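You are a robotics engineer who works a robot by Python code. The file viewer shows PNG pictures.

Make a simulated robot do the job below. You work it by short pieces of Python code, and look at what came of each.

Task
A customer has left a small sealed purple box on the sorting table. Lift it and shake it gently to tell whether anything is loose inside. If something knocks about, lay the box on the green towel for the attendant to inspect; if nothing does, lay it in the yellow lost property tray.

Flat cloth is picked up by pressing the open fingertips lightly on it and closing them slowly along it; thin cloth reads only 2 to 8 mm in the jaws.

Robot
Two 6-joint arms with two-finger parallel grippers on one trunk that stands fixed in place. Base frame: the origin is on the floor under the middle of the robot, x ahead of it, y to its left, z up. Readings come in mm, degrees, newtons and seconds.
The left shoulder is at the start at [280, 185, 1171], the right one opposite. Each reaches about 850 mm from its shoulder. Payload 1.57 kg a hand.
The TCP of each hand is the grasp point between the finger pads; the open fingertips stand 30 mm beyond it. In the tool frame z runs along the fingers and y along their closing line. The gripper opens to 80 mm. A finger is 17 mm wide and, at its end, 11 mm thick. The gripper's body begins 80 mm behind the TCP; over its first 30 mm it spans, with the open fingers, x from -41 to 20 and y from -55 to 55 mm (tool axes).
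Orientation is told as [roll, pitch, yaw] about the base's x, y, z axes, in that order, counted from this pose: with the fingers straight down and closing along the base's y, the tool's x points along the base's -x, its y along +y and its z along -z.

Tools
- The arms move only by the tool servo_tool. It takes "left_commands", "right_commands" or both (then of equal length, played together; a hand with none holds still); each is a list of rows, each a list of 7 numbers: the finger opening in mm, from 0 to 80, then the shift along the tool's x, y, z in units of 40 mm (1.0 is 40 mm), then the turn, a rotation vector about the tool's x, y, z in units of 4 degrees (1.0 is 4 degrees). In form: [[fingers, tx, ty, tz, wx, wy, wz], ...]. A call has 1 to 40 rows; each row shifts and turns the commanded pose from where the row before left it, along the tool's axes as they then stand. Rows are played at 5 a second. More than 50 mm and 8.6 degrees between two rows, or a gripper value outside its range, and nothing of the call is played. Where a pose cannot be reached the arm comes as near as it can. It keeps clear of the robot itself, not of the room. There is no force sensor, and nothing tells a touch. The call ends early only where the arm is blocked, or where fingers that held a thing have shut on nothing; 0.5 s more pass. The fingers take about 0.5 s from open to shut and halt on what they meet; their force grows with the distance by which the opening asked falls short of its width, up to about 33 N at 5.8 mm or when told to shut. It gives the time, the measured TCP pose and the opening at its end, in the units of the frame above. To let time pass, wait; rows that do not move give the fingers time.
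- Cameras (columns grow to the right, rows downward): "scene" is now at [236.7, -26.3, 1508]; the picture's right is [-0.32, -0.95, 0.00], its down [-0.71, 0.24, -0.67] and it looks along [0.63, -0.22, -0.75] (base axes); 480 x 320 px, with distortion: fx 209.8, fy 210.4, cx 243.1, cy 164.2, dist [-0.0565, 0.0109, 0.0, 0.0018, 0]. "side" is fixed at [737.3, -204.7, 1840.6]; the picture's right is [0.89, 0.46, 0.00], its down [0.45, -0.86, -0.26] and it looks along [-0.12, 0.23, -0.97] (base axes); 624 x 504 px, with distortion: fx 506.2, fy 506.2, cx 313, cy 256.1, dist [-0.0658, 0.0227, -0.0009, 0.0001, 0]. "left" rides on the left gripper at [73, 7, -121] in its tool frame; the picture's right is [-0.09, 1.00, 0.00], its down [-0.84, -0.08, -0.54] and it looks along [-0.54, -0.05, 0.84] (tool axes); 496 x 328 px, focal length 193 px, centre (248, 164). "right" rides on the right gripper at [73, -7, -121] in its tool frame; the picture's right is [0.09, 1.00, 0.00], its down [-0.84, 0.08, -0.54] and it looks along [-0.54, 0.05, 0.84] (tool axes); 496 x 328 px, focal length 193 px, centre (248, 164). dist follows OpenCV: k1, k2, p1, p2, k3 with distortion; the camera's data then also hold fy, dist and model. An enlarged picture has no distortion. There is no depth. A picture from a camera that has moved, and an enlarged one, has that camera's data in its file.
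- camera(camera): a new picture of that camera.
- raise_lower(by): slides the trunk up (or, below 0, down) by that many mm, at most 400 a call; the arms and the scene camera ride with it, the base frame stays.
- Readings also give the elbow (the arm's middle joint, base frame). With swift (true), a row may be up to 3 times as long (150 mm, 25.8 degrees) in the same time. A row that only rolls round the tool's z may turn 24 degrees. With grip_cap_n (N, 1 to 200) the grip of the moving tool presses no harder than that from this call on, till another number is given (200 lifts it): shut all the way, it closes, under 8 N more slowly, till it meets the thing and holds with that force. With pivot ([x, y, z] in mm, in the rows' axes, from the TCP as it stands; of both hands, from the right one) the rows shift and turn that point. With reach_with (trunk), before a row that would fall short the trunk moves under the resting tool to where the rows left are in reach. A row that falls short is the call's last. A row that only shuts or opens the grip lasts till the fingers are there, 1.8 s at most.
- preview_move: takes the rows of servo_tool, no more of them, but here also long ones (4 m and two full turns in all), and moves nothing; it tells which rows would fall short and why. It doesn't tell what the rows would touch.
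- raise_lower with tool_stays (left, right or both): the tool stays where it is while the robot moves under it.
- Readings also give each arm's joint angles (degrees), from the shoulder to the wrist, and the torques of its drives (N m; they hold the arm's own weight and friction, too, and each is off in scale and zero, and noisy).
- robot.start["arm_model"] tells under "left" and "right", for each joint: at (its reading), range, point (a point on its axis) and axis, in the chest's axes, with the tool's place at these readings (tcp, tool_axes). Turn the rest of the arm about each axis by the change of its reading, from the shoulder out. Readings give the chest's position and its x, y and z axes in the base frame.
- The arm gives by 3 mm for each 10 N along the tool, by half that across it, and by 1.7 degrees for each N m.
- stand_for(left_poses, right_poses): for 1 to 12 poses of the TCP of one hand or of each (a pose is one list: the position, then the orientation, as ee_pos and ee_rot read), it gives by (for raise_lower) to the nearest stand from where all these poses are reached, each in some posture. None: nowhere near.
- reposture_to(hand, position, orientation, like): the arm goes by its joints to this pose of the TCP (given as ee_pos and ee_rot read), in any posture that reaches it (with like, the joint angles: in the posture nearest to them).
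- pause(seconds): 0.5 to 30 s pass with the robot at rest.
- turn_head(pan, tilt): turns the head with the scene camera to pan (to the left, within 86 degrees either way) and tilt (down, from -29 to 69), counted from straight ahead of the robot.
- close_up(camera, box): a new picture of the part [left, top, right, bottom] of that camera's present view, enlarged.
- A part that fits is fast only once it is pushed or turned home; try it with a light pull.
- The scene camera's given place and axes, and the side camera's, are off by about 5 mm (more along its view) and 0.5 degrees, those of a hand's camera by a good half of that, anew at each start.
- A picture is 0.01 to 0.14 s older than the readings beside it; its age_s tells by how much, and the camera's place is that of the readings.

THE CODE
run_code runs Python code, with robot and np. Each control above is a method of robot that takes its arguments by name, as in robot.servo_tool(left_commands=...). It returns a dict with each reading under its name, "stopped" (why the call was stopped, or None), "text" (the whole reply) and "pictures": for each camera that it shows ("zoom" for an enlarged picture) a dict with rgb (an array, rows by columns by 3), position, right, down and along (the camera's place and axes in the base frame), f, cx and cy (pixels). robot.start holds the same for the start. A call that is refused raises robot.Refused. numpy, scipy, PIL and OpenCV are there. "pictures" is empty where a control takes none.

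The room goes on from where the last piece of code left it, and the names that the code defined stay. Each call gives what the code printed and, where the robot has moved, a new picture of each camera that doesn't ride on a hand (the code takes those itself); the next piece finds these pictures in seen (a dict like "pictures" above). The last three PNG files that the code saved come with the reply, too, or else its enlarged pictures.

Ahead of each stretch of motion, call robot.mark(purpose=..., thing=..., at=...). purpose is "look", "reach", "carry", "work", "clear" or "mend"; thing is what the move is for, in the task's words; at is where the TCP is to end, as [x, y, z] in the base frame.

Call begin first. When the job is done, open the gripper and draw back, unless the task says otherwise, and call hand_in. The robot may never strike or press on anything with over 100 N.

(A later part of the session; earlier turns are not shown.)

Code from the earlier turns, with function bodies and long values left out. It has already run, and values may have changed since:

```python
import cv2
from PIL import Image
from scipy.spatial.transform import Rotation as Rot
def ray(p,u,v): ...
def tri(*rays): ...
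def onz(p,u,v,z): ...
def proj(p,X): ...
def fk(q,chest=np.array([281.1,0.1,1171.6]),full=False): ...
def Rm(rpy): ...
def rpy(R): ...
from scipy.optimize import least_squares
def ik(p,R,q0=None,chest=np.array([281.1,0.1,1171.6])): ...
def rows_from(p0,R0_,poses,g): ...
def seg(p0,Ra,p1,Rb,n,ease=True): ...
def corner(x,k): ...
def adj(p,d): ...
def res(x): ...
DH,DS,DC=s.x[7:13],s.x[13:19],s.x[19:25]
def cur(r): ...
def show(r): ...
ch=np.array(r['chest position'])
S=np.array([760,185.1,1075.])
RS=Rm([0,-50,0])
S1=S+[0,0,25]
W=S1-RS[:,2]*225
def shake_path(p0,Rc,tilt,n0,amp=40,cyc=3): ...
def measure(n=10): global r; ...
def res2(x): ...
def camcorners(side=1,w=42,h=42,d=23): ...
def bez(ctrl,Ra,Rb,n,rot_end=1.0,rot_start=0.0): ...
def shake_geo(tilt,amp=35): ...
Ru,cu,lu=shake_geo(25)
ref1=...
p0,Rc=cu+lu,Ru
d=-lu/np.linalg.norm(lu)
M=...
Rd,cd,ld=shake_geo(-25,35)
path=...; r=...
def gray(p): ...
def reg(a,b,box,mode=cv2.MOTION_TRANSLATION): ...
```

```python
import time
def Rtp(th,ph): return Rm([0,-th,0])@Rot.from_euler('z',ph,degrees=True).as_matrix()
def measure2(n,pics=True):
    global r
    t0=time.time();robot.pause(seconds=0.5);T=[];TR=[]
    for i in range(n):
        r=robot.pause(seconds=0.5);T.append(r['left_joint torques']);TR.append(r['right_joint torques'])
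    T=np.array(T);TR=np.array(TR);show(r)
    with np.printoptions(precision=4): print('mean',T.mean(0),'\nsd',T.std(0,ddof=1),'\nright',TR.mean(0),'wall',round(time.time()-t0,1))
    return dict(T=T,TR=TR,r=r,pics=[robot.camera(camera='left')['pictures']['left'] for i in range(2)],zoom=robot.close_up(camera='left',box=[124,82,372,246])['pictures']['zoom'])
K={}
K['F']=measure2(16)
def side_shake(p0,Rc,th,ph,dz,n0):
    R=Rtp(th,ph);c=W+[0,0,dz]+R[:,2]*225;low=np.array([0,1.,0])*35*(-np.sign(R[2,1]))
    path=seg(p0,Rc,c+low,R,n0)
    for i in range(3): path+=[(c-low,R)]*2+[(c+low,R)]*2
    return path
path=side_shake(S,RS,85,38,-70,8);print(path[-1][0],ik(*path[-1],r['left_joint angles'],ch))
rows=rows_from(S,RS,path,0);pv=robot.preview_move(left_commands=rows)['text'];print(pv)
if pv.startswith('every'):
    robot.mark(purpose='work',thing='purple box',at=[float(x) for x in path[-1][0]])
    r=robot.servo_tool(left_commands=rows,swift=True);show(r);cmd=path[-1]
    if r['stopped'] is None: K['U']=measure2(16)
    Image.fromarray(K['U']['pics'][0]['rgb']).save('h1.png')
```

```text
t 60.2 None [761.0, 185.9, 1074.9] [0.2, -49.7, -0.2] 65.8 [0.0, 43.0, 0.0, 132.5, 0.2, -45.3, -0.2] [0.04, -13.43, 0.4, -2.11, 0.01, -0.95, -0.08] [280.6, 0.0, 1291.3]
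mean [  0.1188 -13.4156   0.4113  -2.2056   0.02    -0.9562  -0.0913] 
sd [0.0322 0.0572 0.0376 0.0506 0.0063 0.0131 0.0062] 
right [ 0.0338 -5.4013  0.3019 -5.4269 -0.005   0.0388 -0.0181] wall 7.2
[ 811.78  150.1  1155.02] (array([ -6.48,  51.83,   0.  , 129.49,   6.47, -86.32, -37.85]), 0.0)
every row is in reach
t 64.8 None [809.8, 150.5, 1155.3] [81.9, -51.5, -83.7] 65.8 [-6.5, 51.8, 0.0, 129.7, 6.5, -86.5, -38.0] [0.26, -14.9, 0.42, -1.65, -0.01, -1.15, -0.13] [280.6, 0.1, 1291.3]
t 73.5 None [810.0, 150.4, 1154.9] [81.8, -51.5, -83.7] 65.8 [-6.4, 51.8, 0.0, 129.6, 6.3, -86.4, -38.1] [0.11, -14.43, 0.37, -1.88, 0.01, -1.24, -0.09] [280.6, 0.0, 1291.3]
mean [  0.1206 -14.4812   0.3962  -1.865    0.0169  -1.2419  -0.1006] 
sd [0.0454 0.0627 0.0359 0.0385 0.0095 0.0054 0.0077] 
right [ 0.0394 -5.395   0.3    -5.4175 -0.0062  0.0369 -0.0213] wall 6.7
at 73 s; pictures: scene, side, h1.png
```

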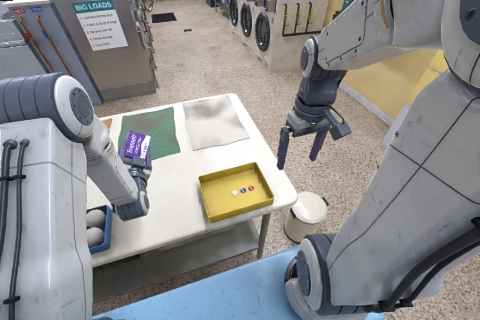

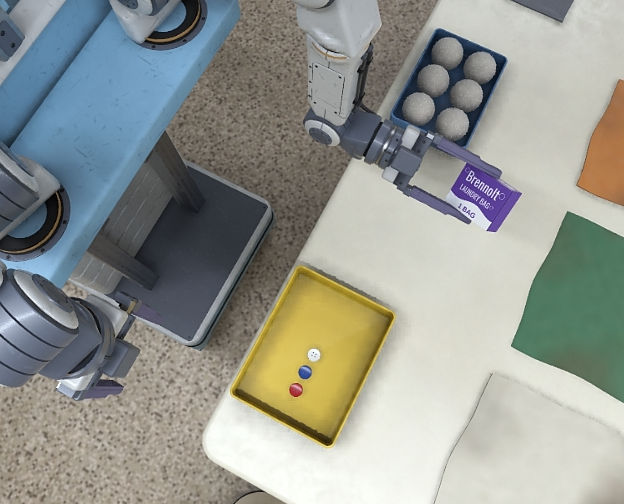

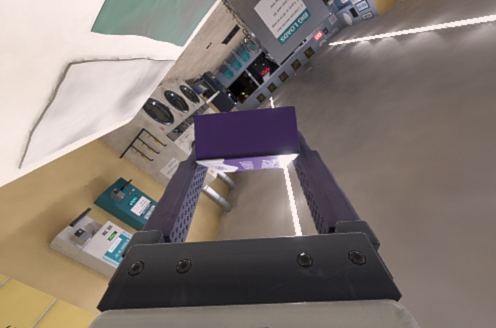

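```python
def more(k,n):
    m=measure2(n);K[k]['T']=np.vstack([K[k]['T'],m['T']]);K[k]['TR']=np.vstack([K[k]['TR'],m['TR']])
more('U',24)
def settle(cmd,th,ph,n=7):
    Ra,Rb=Rtp(th,ph+4),Rtp(th,ph)
    return seg(cmd[0],cmd[1],S1,Ra,n)+[(S1,Ra)]+seg(S1,Ra,S,Rb,4)
path=settle(cmd,54,7,8)
robot.mark(purpose='work',thing='purple box',at=[float(x) for x in S])
r=robot.servo_tool(left_commands=rows_from(*cmd,path,0));show(r);cmd=path[-1]
if r['stopped'] is None: K['u']=measure2(100)
```

```text
t 86.2 None [810.0, 150.4, 1154.9] [81.8, -51.5, -83.7] 65.8 [-6.4, 51.8, 0.0, 129.6, 6.3, -86.4, -38.1] [0.07, -14.5, 0.48, -1.86, 0.03, -1.24, -0.1] [280.6, 0.0, 1291.3]
mean [  0.115  -14.4646   0.4033  -1.8675   0.0213  -1.24    -0.1021] 
sd [0.0295 0.0458 0.0489 0.0355 0.0074 0.0066 0.0083] 
right [ 0.0417 -5.3821  0.2942 -5.4229 -0.0037  0.0375 -0.0167] wall 10.0
t 89.4 None [760.9, 185.4, 1075.4] [9.5, -53.4, -12.0] 65.8 [0.2, 45.2, 0.0, 133.8, -0.4, -53.0, -7.0] [0.32, -12.94, 0.39, -2.28, -0.03, -0.96, -0.1] [280.6, 0.0, 1291.3]
t 140.9 None [761.3, 185.4, 1075.2] [9.6, -53.4, -12.1] 65.8 [0.2, 45.2, 0.0, 133.8, -0.4, -53.0, -7.0] [0.16, -13.48, 0.37, -1.89, 0.01, -1.02, -0.09] [280.6, 0.0, 1291.3]
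mean [  0.1192 -13.4916   0.4123  -1.8918   0.0193  -1.0127  -0.0923] 
sd [0.0466 0.0507 0.0414 0.0426 0.009  0.0068 0.0083] 
right [ 0.0455 -5.3839  0.2983 -5.4222 -0.0012  0.0357 -0.0205] wall 39.0
at 141 s; pictures: scene, side, 222_zoom.png, 327_zoom.png
```

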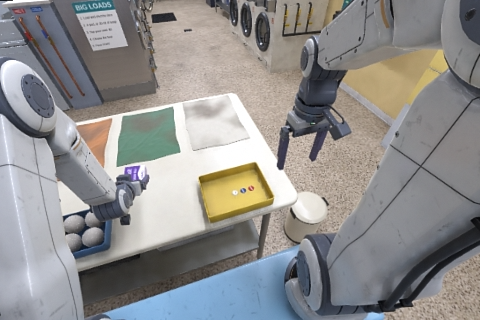

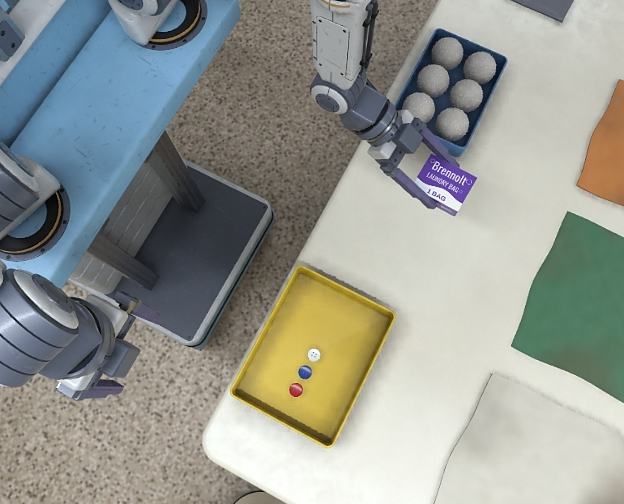

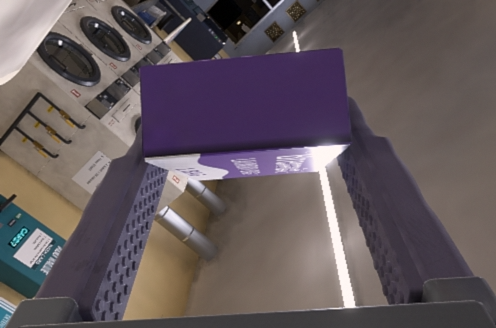

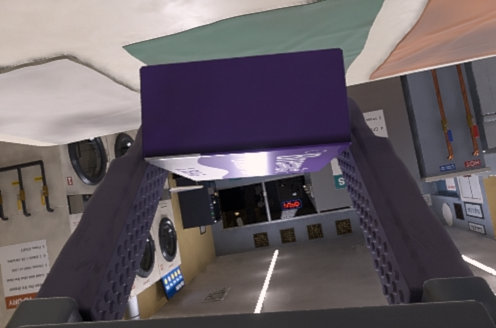

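```python
more('u',50)
path=side_shake(*cmd,35,-72,10,10);print(path[-1][0],ik(*path[-1],r['left_joint angles'],ch))
rows=rows_from(*cmd,path,0);pv=robot.preview_move(left_commands=rows)['text'];print(pv)
if pv.startswith('every'):
    robot.mark(purpose='work',thing='purple box',at=[float(x) for x in path[-1][0]])
    r=robot.servo_tool(left_commands=rows,swift=True);show(r);cmd=path[-1]
    if r['stopped'] is None:
        K['D']=measure2(40)
        path=settle(cmd,46,-7,13)
        robot.mark(purpose='work',thing='purple box',at=[float(x) for x in S])
        r=robot.servo_tool(left_commands=rows_from(*cmd,path,0));show(r);cmd=path[-1]
        if r['stopped'] is None: K['d']=measure2(100)
```

```text
t 166.9 None [761.3, 185.4, 1075.2] [9.6, -53.4, -12.1] 65.8 [0.2, 45.2, 0.0, 133.8, -0.4, -53.0, -7.0] [0.13, -13.47, 0.42, -1.88, 0.02, -1.02, -0.09] [280.6, 0.0, 1291.3]
mean [  0.1234 -13.486    0.4188  -1.9028   0.0194  -1.0122  -0.0916] 
sd [0.0394 0.0461 0.0441 0.0465 0.0106 0.0055 0.0093] 
right [ 0.0396 -5.3876  0.298  -5.4266 -0.0054  0.0348 -0.0198] wall 20.3
[ 716.69  220.1  1070.32] (array([  6.52,  36.32,   0.  , 133.63,  -8.86, -25.04,  74.68]), 0.0)
every row is in reach
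t 171.9 None [718.5, 219.3, 1071.3] [-33.8, -10.3, 75.2] 65.8 [6.5, 36.4, 0.0, 133.1, -8.8, -24.7, 74.7] [-0.15, -12.06, 0.41, -2.8, 0.07, -0.64, -0.12] [280.6, -0.1, 1291.3]
t 192.8 None [719.5, 220.3, 1071.1] [-33.8, -10.3, 75.3] 65.8 [6.5, 36.3, 0.0, 133.1, -8.7, -24.6, 74.7] [0.14, -12.56, 0.37, -2.55, 0.04, -0.73, -0.06] [280.6, 0.0, 1291.3]
mean [  0.1215 -12.5413   0.4127  -2.5705   0.0395  -0.739   -0.0795] 
sd [0.0452 0.0347 0.0458 0.038  0.0088 0.0093 0.0088] 
right [ 0.0433 -5.3895  0.2952 -5.4165 -0.0032  0.036  -0.0203] wall 17.0
t 196.9 None [759.1, 186.1, 1074.6] [-7.0, -45.5, 9.9] 65.8 [0.0, 41.1, 0.0, 131.0, 0.2, -38.0, 6.8] [-0.23, -12.96, 0.45, -2.79, 0.11, -0.81, -0.05] [280.6, 0.0, 1291.3]
t 248.4 None [759.1, 186.0, 1074.6] [-7.0, -45.5, 10.0] 65.8 [0.0, 41.1, 0.0, 131.0, 0.2, -37.9, 6.9] [0.09, -13.34, 0.4, -2.44, 0.02, -0.9, -0.09] [280.6, 0.0, 1291.3]
mean [  0.108  -13.3584   0.4151  -2.4842   0.0182  -0.8991  -0.0885] 
sd [0.039  0.0509 0.044  0.0411 0.0104 0.0105 0.0081] 
right [ 0.0451 -5.3842  0.3018 -5.4227 -0.0041  0.0362 -0.0205] wall 42.5
at 248 s; pictures: scene, side, 382_zoom.png, 428_zoom.png, 533_zoom.png
```

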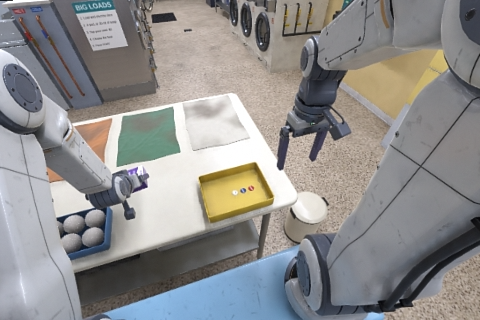

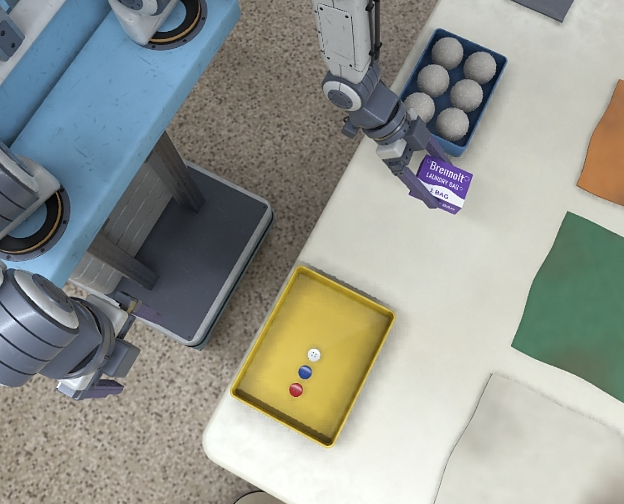

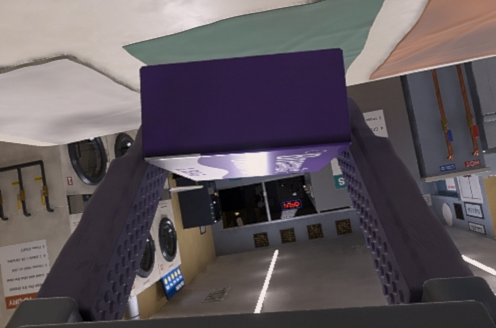

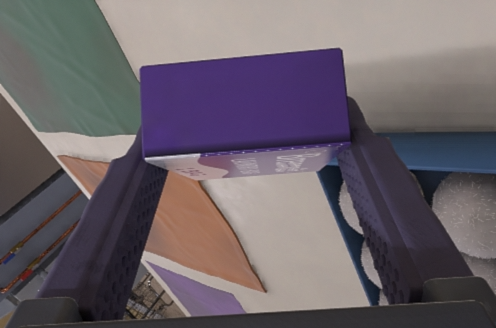

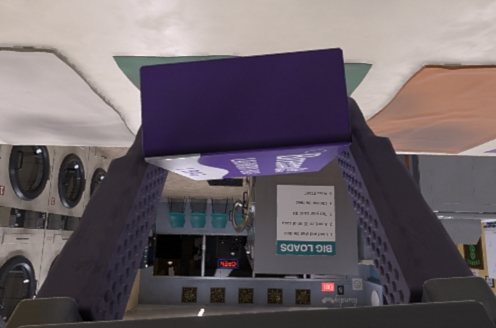

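```python
more('d',50)
# relative rotation between two hand pictures from background features
def relrot(ka,kb):
    pa,pb=K[ka]['zoom'],K[kb]['zoom'];sift=cv2.SIFT_create(contrastThreshold=0.01)
    mask=np.full((328,496),255,np.uint8)
    cv2.fillPoly(mask,[np.array([(135,58),(352,40),(400,135),(496,290),(496,328),(378,328),(335,185),(175,190),(135,328),(0,328),(0,290),(105,150)])],0)
    mk=cv2.resize(mask,None,fx=2,fy=2,interpolation=cv2.INTER_NEAREST)
    f=lambda p:sift.detectAndCompute(cv2.resize(gray(p).astype(np.uint8),None,fx=2,fy=2,interpolation=cv2.INTER_CUBIC),mk)
    (k1,d1),(k2,d2)=f(pa),f(pb)
    ms=[m for m,n in cv2.BFMatcher().knnMatch(d1,d2,k=2) if m.distance<0.7*n.distance]
    def v(p,pt):
        x=np.array([(pt[0]/2-.25-p['cx'])/p['f'],(pt[1]/2-.25-p['cy'])/p['f'],1]);return x/np.linalg.norm(x)
    Ba=np.array([pa['right'],pa['down'],pa['along']]).T;Bb=np.array([pb['right'],pb['down'],pb['along']]).T
    a=np.array([Ba@v(pa,k1[m.queryIdx].pt) for m in ms]);b=np.array([Bb@v(pb,k2[m.trainIdx].pt) for m in ms])
    ok=(a[:,2]>-0.15)&(np.linalg.norm(a-b,axis=1)<0.02);a,b=a[ok],b[ok]
    out=[]
    for D_ in (3000,5000,9000):
        a2=pa['position']+a*D_-pb['position'];a2/=np.linalg.norm(a2,axis=1)[:,None]
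        s=least_squares(lambda x:(Rot.from_rotvec(x).apply(b)-a2).ravel(),np.zeros(3),loss='soft_l1',f_scale=5e-4)
        out.append(np.degrees(s.x))
    return len(a),np.array(out)
for a,b in (('F','u'),('F','d'),('d','u')):print(a,b,*relrot(a,b))
K['N']=dict(T=np.vstack([M[0]['T'],M[1]['T']]),r=M[1]['r'])
TF=np.vstack([K['F']['T'],M[2]['T']])
dat={}
for k in 'NFUuDd':
    rr_=K[k]['r'];T=TF if k=='F' else K[k]['T'];R=Rm(rr_['left_ee_rot']);_,Rf,axs,_=fk(rr_['left_joint angles'],ch,True)
    g=R.T@[0,0,-1];dat[k]=(g,Rf.T@axs[5],Rf.T@axs[6],T[:,5].mean(),T[:,6].mean(),len(T))
    print(k,len(T),'tilt',round(np.degrees(np.arccos(g[2])),2),round(np.degrees(np.arccos(-Rf[2,2])),2),round(T[:,5].mean(),4),round(T[:,6].mean(),4))
```

```text
t 274.4 None [759.1, 186.0, 1074.6] [-7.0, -45.5, 10.0] 65.8 [0.0, 41.1, 0.0, 131.0, 0.2, -37.9, 6.9] [0.1, -13.41, 0.38, -2.49, 0.02, -0.91, -0.09] [280.6, 0.0, 1291.3]
mean [  0.117  -13.3538   0.413   -2.4968   0.0174  -0.899   -0.0872] 
sd [0.0475 0.0403 0.0389 0.0431 0.0105 0.0104 0.0073] 
right [ 0.042  -5.3868  0.303  -5.422  -0.0024  0.0358 -0.019 ] wall 21.1
F u 98 [[ 0.19 -0.16 -0.14]
 [ 0.21 -0.09 -0.07]
 [ 0.23 -0.05 -0.03]]
F d 122 [[-0.11  0.03  0.02]
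 [-0.13 -0.04 -0.05]
 [-0.14 -0.1  -0.1 ]]
d u 51 [[ 0.42 -0.24 -0.2 ]
 [ 0.47 -0.1  -0.05]
 [ 0.51 -0.    0.04]]
N 16 tilt 50.2 50.2 -0.9575 -0.0906
F 32 tilt 49.7 49.8 -0.9528 -0.0912
U 40 tilt 84.91 85.01 -1.2408 -0.1015
u 150 tilt 53.99 54.0 -1.0125 -0.0921
D 40 tilt 35.16 35.11 -0.739 -0.0795
d 150 tilt 45.92 45.8 -0.8991 -0.0881
at 274 s; pictures: scene, side, 588_zoom.png
```

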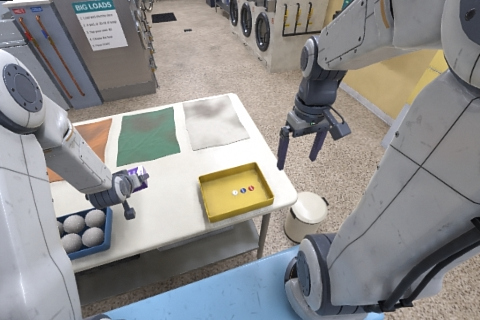

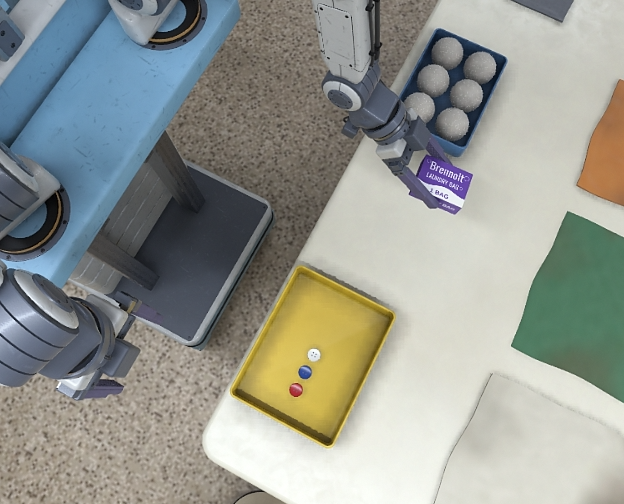

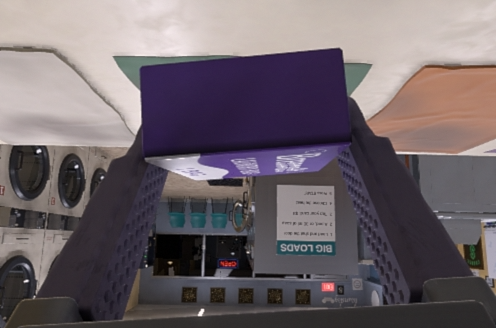

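```python
el=np.array([-np.cos(np.radians(50.2)),0,np.sin(np.radians(50.2))]);ey=np.array([0,1.,0])
st={'N':(-1,0),'F':(1,0),'U':(-1,1),'u':(-1,1),'D':(1,1),'d':(1,1)}
sa={'N':.15,'F':.12,'U':.2,'u':.1,'D':.2,'d':.1}
def model(x,free=True):
    Mv=x[:3];c6,c7=x[3:5];sl,sy=(x[5:7] if free else (0,0));o=[]
    for k,(g,a6,a7,t6,t7,n) in dat.items():
        m=Mv+el*st[k][0]*sl/2+ey*st[k][1]*np.sign(g[1])*sy/2
        a6=a6.copy();a6[2]=0;a7=np.array([0,0,-1.])
        tq=-np.cross(m,g)
        o+=[(c6+a6@tq-t6)/np.hypot(.01/np.sqrt(n),1.2*g[2]*np.radians(sa[k])),(c7+a7@tq-t7)/(.0085/np.sqrt(n))]
    return np.array(o)
with np.printoptions(precision=4):
    for free in (False,True):
        s=least_squares(model,np.r_[0,0,1.2,0,0,[0,0] if free else []],args=(free,))
        print(free,s.x,'\n se',np.sqrt(np.diag(np.linalg.inv(s.jac.T@s.jac))),'chi2',round(2*s.cost,1),s.fun.round(1))
        if not free: xr=s.x
g=Rm([2.3,-58.9,-18.9]).T@[0,0,-1];print('empty hand read -0.928; with box would be',xr[3]-np.cross(xr[:3],g)[1])
```

```text
False [ 0.0183  0.0016  1.1864 -0.0608 -0.0889] 
 se [0.0018 0.0026 0.0074 0.0064 0.0019] chi2 5.8 [-1.   0.2 -0.4  0.7 -0.4  0.1  1.7  0.1  0.3  0.2 -0.8 -0.6]
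True [ 0.0181  0.0006  1.1806 -0.0652 -0.0897 -0.0029 -0.0009] 
 se [0.0021 0.0027 0.0094 0.008  0.002  0.0022 0.0015] chi2 3.7 [-1.4  0.2  0.2  0.7 -0.2  0.3  0.9 -0.3 -0.1  0.1 -0.1 -0.2]
empty hand read -0.928; with box would be -1.0672984094016038
at 274 s; pictures: none, as the robot has not moved
```

```python
t1=adj(robot.close_up(camera='side',box=[225,255,415,408])['pictures']['zoom'],DS)
t2=adj(robot.close_up(camera='scene',box=[185,155,290,225])['pictures']['zoom'],DC)
t3=robot.close_up(camera='right',box=[215,90,365,190])['pictures']['zoom']
PT=np.array([720,-90,934.]);RT=Rm([0,-50.2,0])
def boxpts(p,R):
    en=np.cross(el,ey);en=en*np.sign(-en[2])
    return np.array([p+R@(el*(18+a*42.2)+ey*b*33.4+en*(1.1-c*30.4)) for a in(-1,1) for b in(-1,1) for c in (0,1)])
for nm,pic in (('a',t1),('b',t2),('c',t3)):
    im=cv2.resize(pic['rgb'],None,fx=2,fy=2,interpolation=cv2.INTER_CUBIC)
    uv=[tuple(int(t) for t in 2*proj(pic,c)) for c in boxpts(PT,RT)]
    for i in range(8):
        for j in (1,2,4):
            if i^j>i: cv2.line(im,uv[i],uv[i^j],(255,0,0),1)
    Image.fromarray(im).save(nm+'.png')
print(ik(PT,RT,[-45,70,0,110,45,-50,0],ch))
```

```text
(array([-45.89,  70.97,   0.  , 104.03,  49.14, -46.81,  -4.92]), 0.0)
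at 274 s; pictures: a.png, b.png, c.png
```

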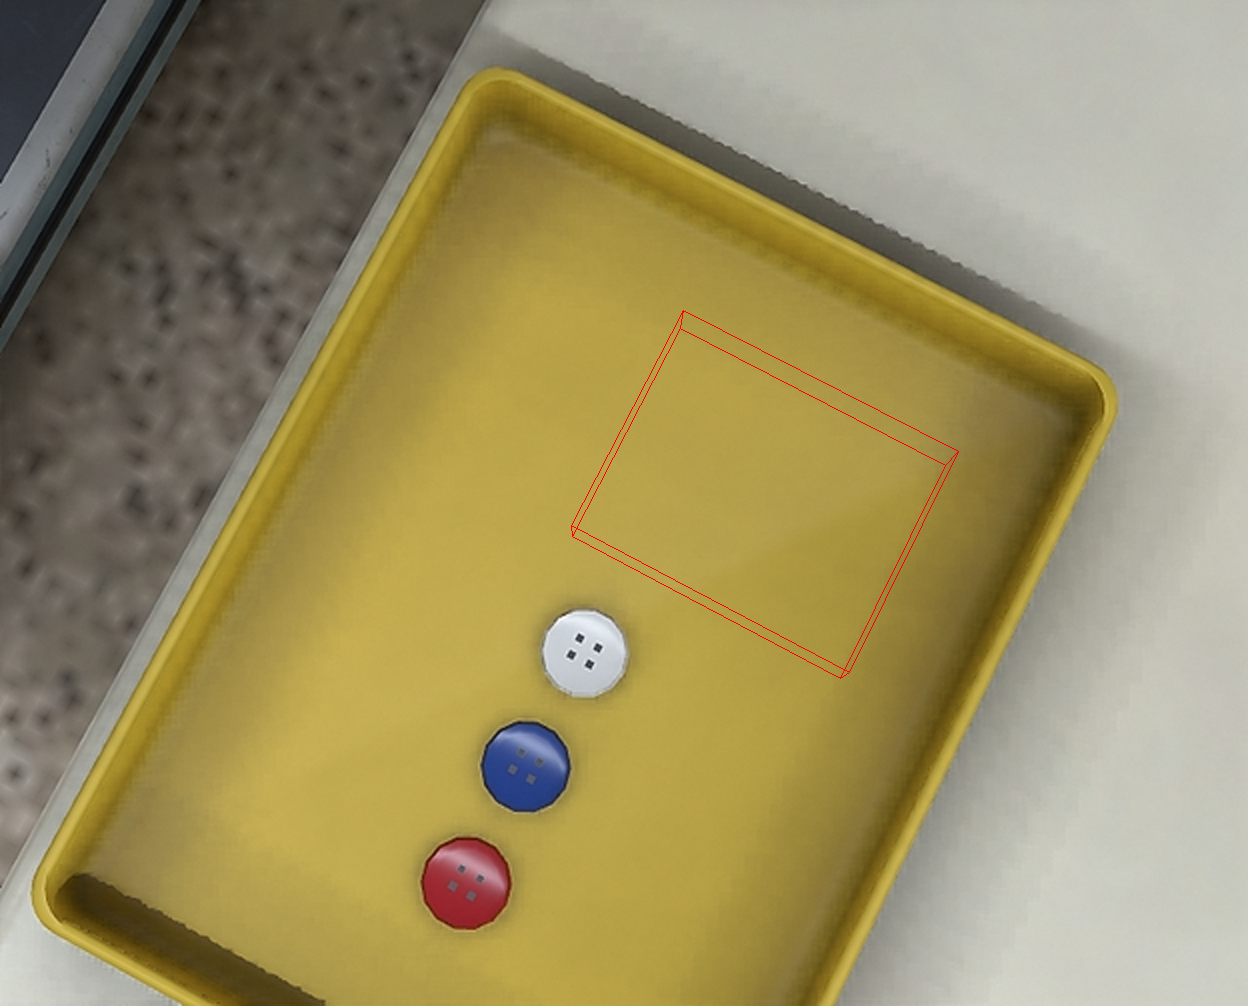

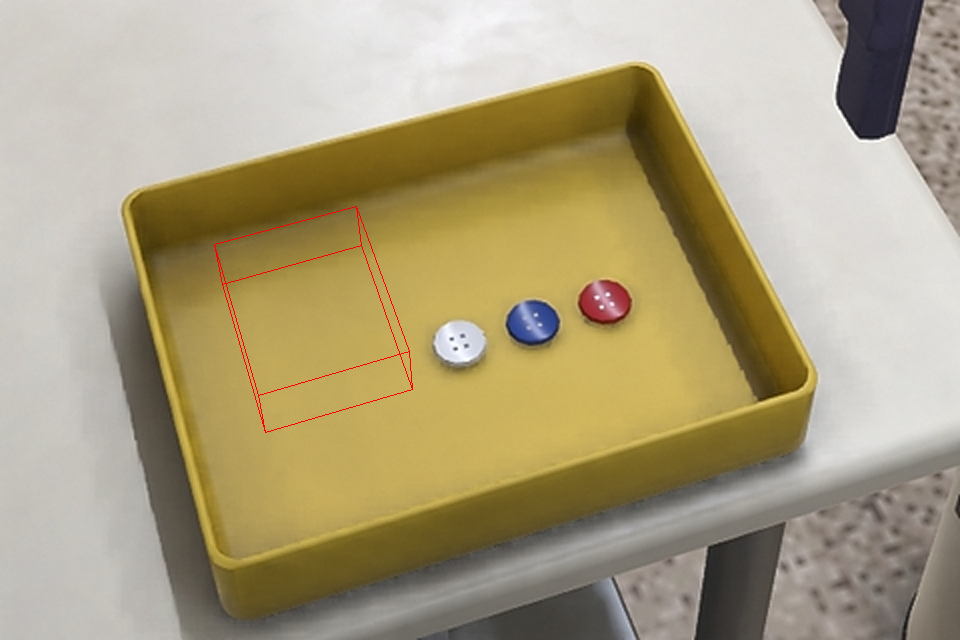

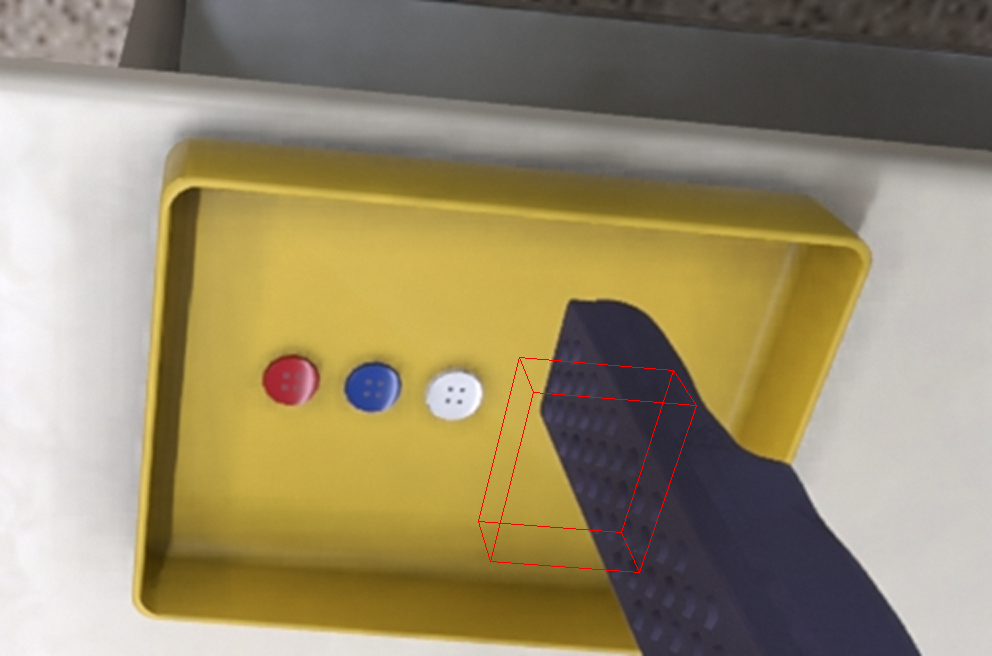

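```python
h=lambda t:(t[0]/2-.25,t[1]/2-.25)
for nm,a,b,c in [('white',(584.5,651),(459,342),(455,395.5)),('blue',(526,766),(533,321),(374,388)),('red',(466,882),(605,300),(292,381)),('rim nl',(487,77),(222,567),(865,249)),('rim nr',(44,911),(812,386),(172,186)),('floor nl',(497,128),None,(795,232))]:
    rs=[ray(t1,*h(a))]+([ray(t2,*h(b))] if b else [])
    print(nm,tri(*rs)[0] if b else '',tri(*rs,ray(t3,*h(c))))
print('inner wall',onz(t1,*h((800,225)),943),onz(t1,*h((1000,615)),943))
PT=np.array([720,-90,938.])
path=bez([cmd[0],[745,60,1060],[720,-90,1080],[720,-90,1010],[720,-90,975],PT],cmd[1],RT,18,0.5)
q=np.array(r['left_joint angles'])
for p,R in path:
    q,e=ik(p,R,q,ch);print(p,round(boxpts(p,R)[:,2].min()),q,fk(q,ch,True)[3][3])
rows=rows_from(*cmd,path,0);print(np.linalg.norm(np.array(rows)[:,1:4],axis=1).max()*40,robot.preview_move(left_commands=rows)['text'])
```

```text
white [ 713.2  -150.02  905.46] (array([ 712.96, -149.33,  908.19]), [0.7001427790385418, 1.5094230165046327, 1.5934818482159834])
blue [ 713.26 -185.34  905.14] (array([ 712.96, -184.43,  907.81]), [0.7511917397895194, 1.6051570313724106, 1.6828554444043864])
red [ 713.14 -220.37  905.49] (array([ 712.92, -219.45,  907.81]), [0.6153807873360067, 1.5264583947248154, 1.5609276663225162])
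rim nl [617.49 -24.45 944.5 ] (array([617.3 , -24.03, 948.98]), [1.8796079075389747, 1.8437085489586909, 2.3507343940560848])
rim nr [ 619.32 -277.51  941.6 ] (array([ 619.46, -276.29,  943.72]), [0.7019102978371261, 1.6506139379862004, 1.9019411365158048])
floor nl  (array([624.35, -33.03, 919.77]), [1.327163111060854, 1.3271631110609652])
inner wall [713.52 -21.71 943.  ] [808.66 -91.9  943.  ]
[ 759.42  180.34 1074.45] 1038 [ -0.84  41.37   0.   131.2    0.98 -38.7    6.61] [ 524.41  181.44 1514.75]
[ 757.66  166.06 1073.02] 1037 [ -3.47  41.74   0.   131.57   3.96 -39.81   5.52] [ 525.4   170.2  1513.19]
[ 754.63  142.58 1071.2 ] 1036 [ -7.84  42.3    0.   131.88   8.77 -41.28   4.  ] [ 525.7   151.3  1510.78]
[ 750.36  111.03 1069.24] 1036 [-13.74  43.06   0.   131.71  15.12 -42.66   2.21] [ 523.72  125.56 1507.49]
[ 745.12   73.84 1066.84] 1034 [-20.61  44.1    0.   130.61  22.57 -43.54   0.13] [ 518.5    95.55 1502.91]
[ 739.38   34.61 1063.07] 1032 [-27.54  45.58   0.   128.38  30.39 -43.85  -2.33] [ 510.73   64.99 1496.27]
[ 733.78   -2.56 1056.75] 1027 [-33.67  47.62   0.   125.18  37.65 -43.85  -4.96] [ 502.53   37.16 1486.9 ]
[ 728.91  -34.11 1047.06] 1018 [-38.46  50.19   0.   121.53  43.55 -43.81  -7.22] [ 496.08   13.85 1474.71]
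[ 725.16  -57.97 1034.  ] 1005 [-41.79  53.13   0.   117.93  47.66 -43.83  -8.59] [ 492.49   -4.4  1460.37]
[ 722.62  -73.86 1018.48] 989 [-43.87  56.23   0.   114.79  49.97 -44.04  -8.95] [ 491.75  -17.99 1444.77]
[ 721.14  -83.04 1001.97] 973 [-45.03  59.28   0.   112.21  50.85 -44.48  -8.58] [ 493.09  -27.69 1428.94]
[720.41 -87.53 986.02] 957 [-45.58  62.1    0.   110.14  50.86 -45.02  -7.82] [ 495.5   -34.3  1413.98]
[720.11 -89.32 971.76] 942 [-45.8   64.56   0.   108.47  50.5  -45.54  -6.99] [ 498.12  -38.68 1400.72]
[720.02 -89.87 959.82] 931 [-45.87  66.59   0.   107.11  50.07 -45.97  -6.28] [ 500.41  -41.57 1389.58]
[720.   -89.99 950.4 ] 921 [-45.88  68.19   0.   106.02  49.71 -46.3   -5.74] [ 502.17  -43.5  1380.74]
[720.   -90.   943.57] 914 [-45.89  69.35   0.   105.21  49.46 -46.52  -5.38] [ 503.37  -44.75 1374.3 ]
[720.  -90.  939.4] 910 [-45.89  70.05   0.   104.7   49.32 -46.65  -5.17] [ 504.06  -45.46 1370.35]
[720. -90. 938.] 909 [-45.89  70.29   0.   104.53  49.27 -46.7   -5.1 ] [ 504.29  -45.7  1369.02]
39.824696370670665 every row is in reach
at 274 s; pictures: scene, side
```

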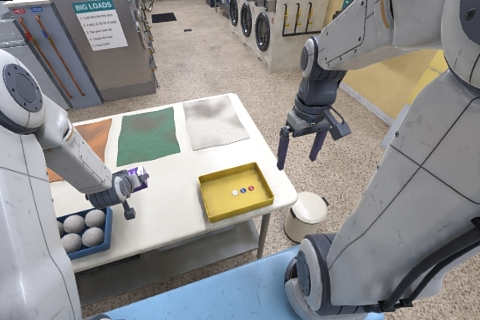

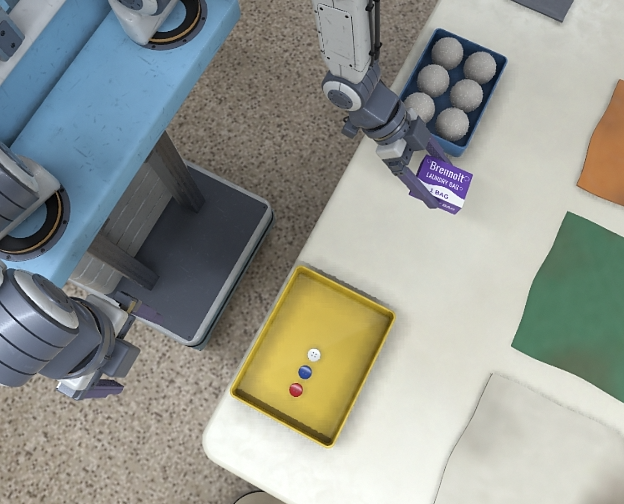

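```python
PT=np.array([720,-89,933.0])
path=bez([cmd[0],[745,60,1060],[720,-89,1080],[720,-89,1010],[720,-89,965],PT],cmd[1],RT,18,0.5)
robot.mark(purpose='carry',thing='purple box',at=[float(x) for x in PT])
r=robot.servo_tool(left_commands=rows_from(*cmd,path,0));show(r);cmd=path[-1]
r=robot.pause(seconds=0.5);show(r)
_,Rf,axs,_=fk(r['left_joint angles'],ch,True);g=Rm(r['left_ee_rot']).T@[0,0,-1];print('j6 if hanging free',xr[3]-(Rf.T@axs[5])@np.cross(xr[:3],g))
Image.fromarray(robot.camera(camera='left')['pictures']['left']['rgb']).resize((992,656),Image.LANCZOS).save('h1.png')
Image.fromarray(robot.close_up(camera='side',box=[225,255,415,408])['pictures']['zoom']['rgb']).save('s1.png')
Image.fromarray(robot.close_up(camera='right',box=[250,120,340,180])['pictures']['zoom']['rgb']).save('r1.png')
```

```text
t 278.1 None [723.3, -89.5, 933.7] [0.1, -50.3, 0.2] 65.8 [-45.6, 71.0, 0.0, 103.6, 49.2, -46.7, -5.2] [-0.14, -13.39, 0.43, -1.54, -0.14, -0.13, -0.02] [280.3, 0.0, 1291.5]
t 278.6 None [723.3, -89.5, 933.7] [0.0, -50.3, 0.2] 65.8 [-45.6, 71.0, 0.0, 103.7, 49.2, -46.7, -5.2] [0.53, -12.97, 0.39, -0.36, -0.06, 0.15, -0.01] [280.3, 0.0, 1291.4]
j6 if hanging free -0.9584047132216332
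at 279 s; pictures: scene, side, h1.png, s1.png, r1.png
```

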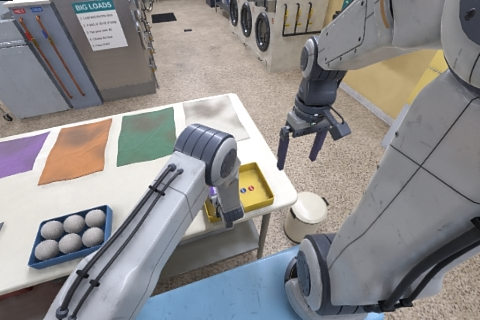

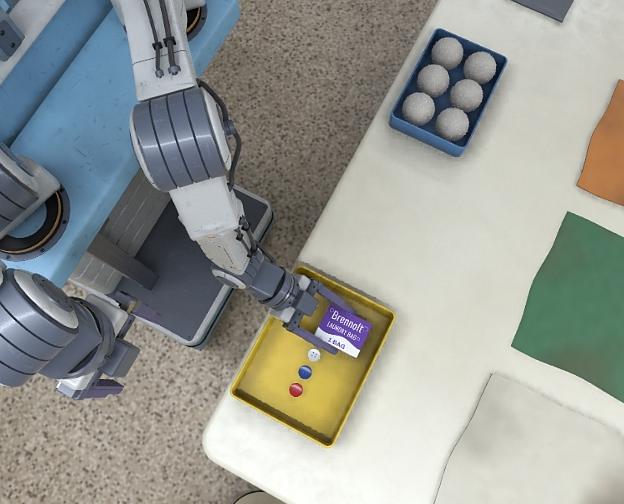

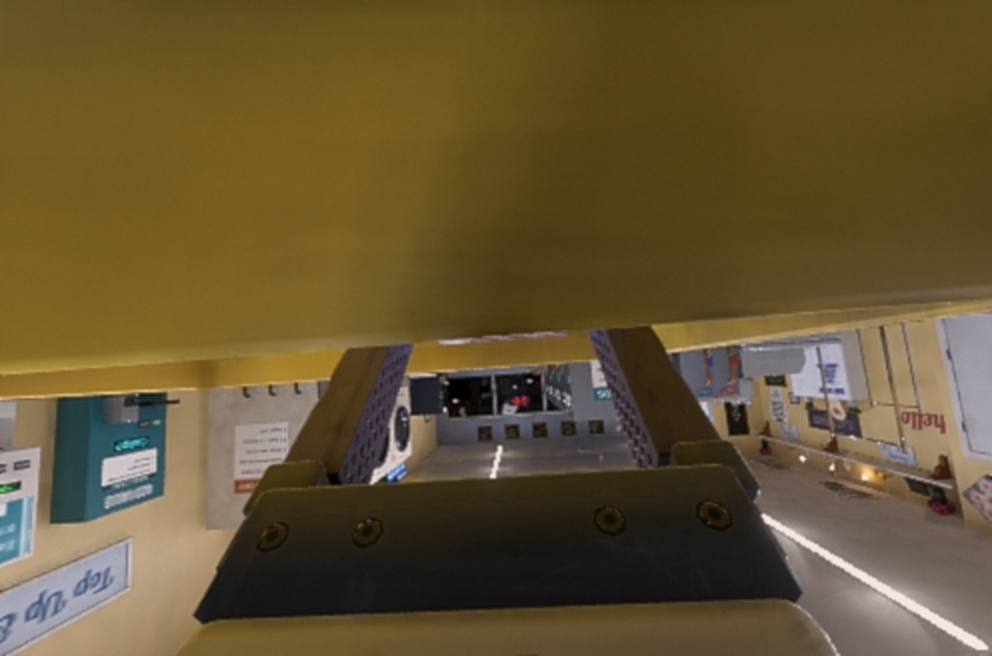

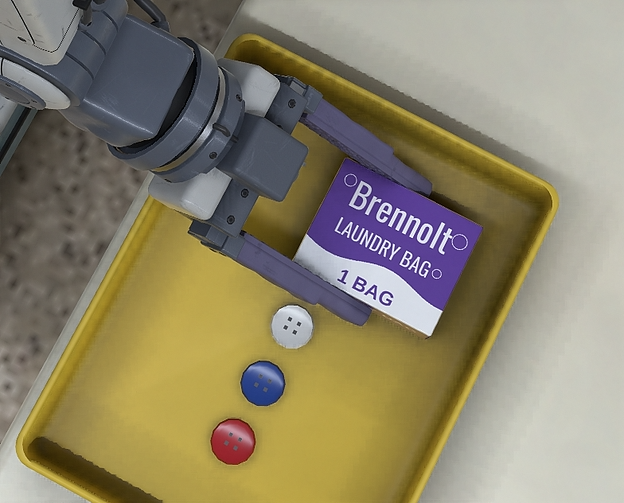

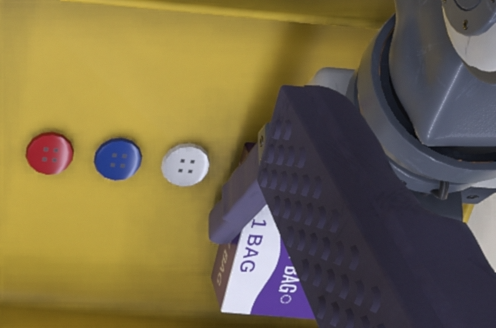

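```python
E=np.array([695,-50,1075.])
robot.mark(purpose='clear',thing='purple box',at=[float(x) for x in E])
r=robot.servo_tool(left_commands=[[80,0,0,0,0,0,0]]);show(r)
if r['left_gripper_width']>76:
    path=bez([PT,PT+[0,0,60],PT+[0,0,110],E],RT,RT,9)
    r=robot.servo_tool(left_commands=rows_from(*cmd,path,80));show(r);cmd=path[-1]
Image.fromarray(robot.close_up(camera='side',box=[215,250,415,460])['pictures']['zoom']['rgb']).save('s1.png')
Image.fromarray(robot.close_up(camera='side',box=[370,75,490,172])['pictures']['zoom']['rgb']).save('s2.png')
Image.fromarray(robot.camera(camera='left')['pictures']['left']['rgb']).resize((992,656),Image.LANCZOS).save('h1.png')
```

```text
t 279.1 None [721.7, -87.5, 931.2] [0.0, -50.3, 0.2] 79.7 [-45.5, 71.5, 0.0, 103.6, 48.8, -47.0, -4.8] [0.15, -15.66, 0.36, -1.49, -0.11, -0.94, -0.04] [280.6, -0.1, 1291.2]
t 281.4 None [694.5, -48.8, 1072.8] [0.0, -50.3, 0.2] 79.7 [-44.1, 44.8, 0.0, 126.3, 50.2, -44.3, -8.8] [0.29, -14.03, 0.41, -1.92, 0.02, -0.82, -0.15] [280.6, -0.1, 1291.3]
at 281 s; pictures: scene, side, s1.png, s2.png, h1.png
```

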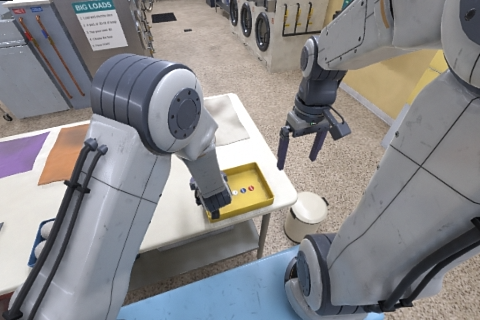

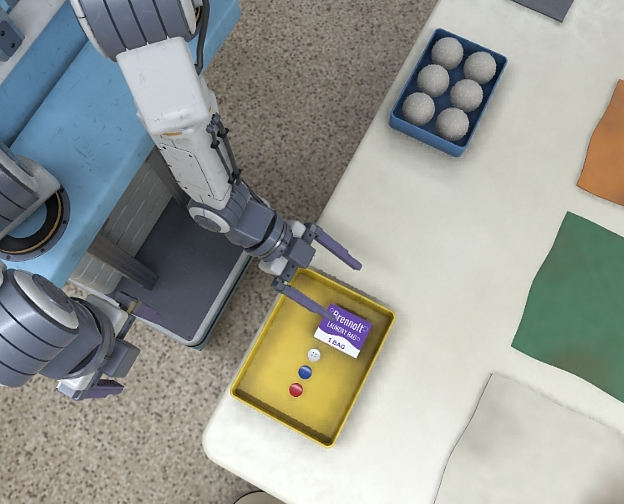

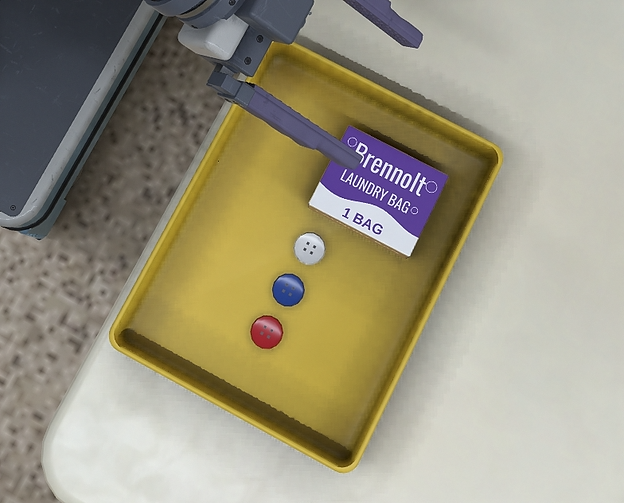

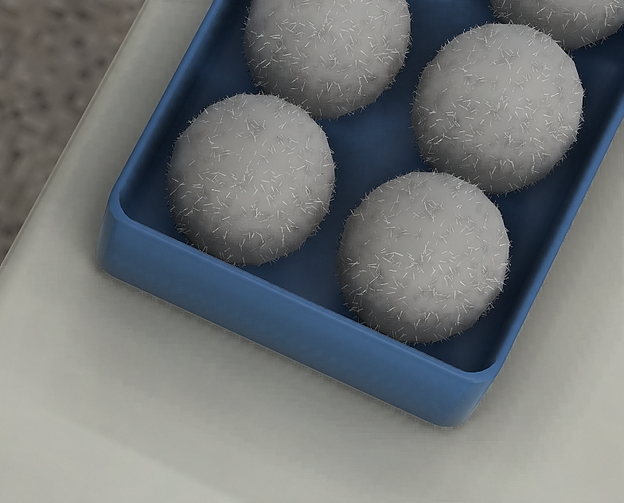

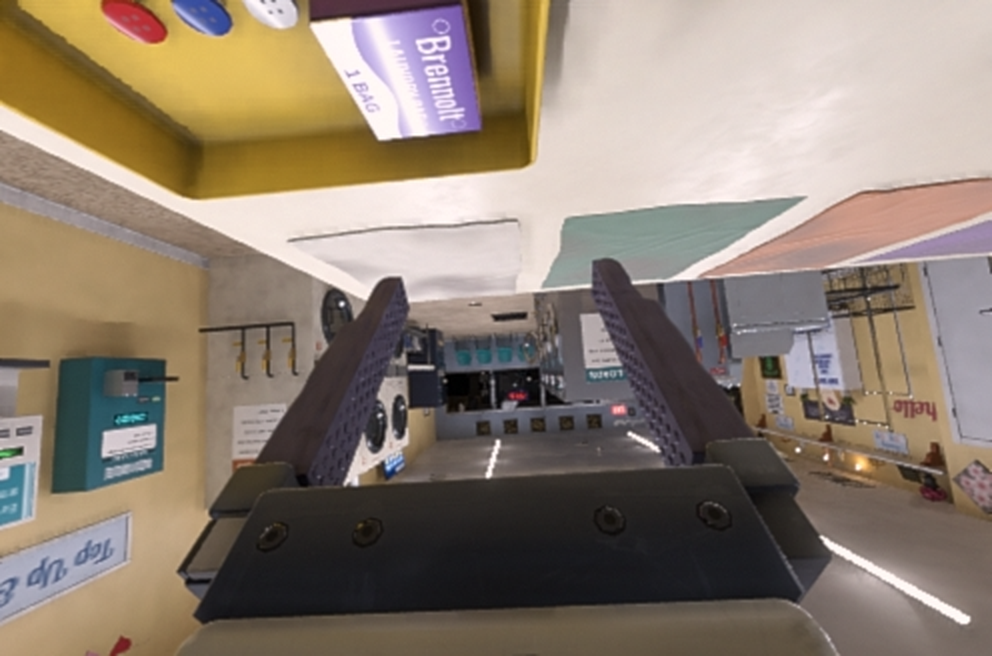

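Request:
hand_in()

```text
Handed in.
```

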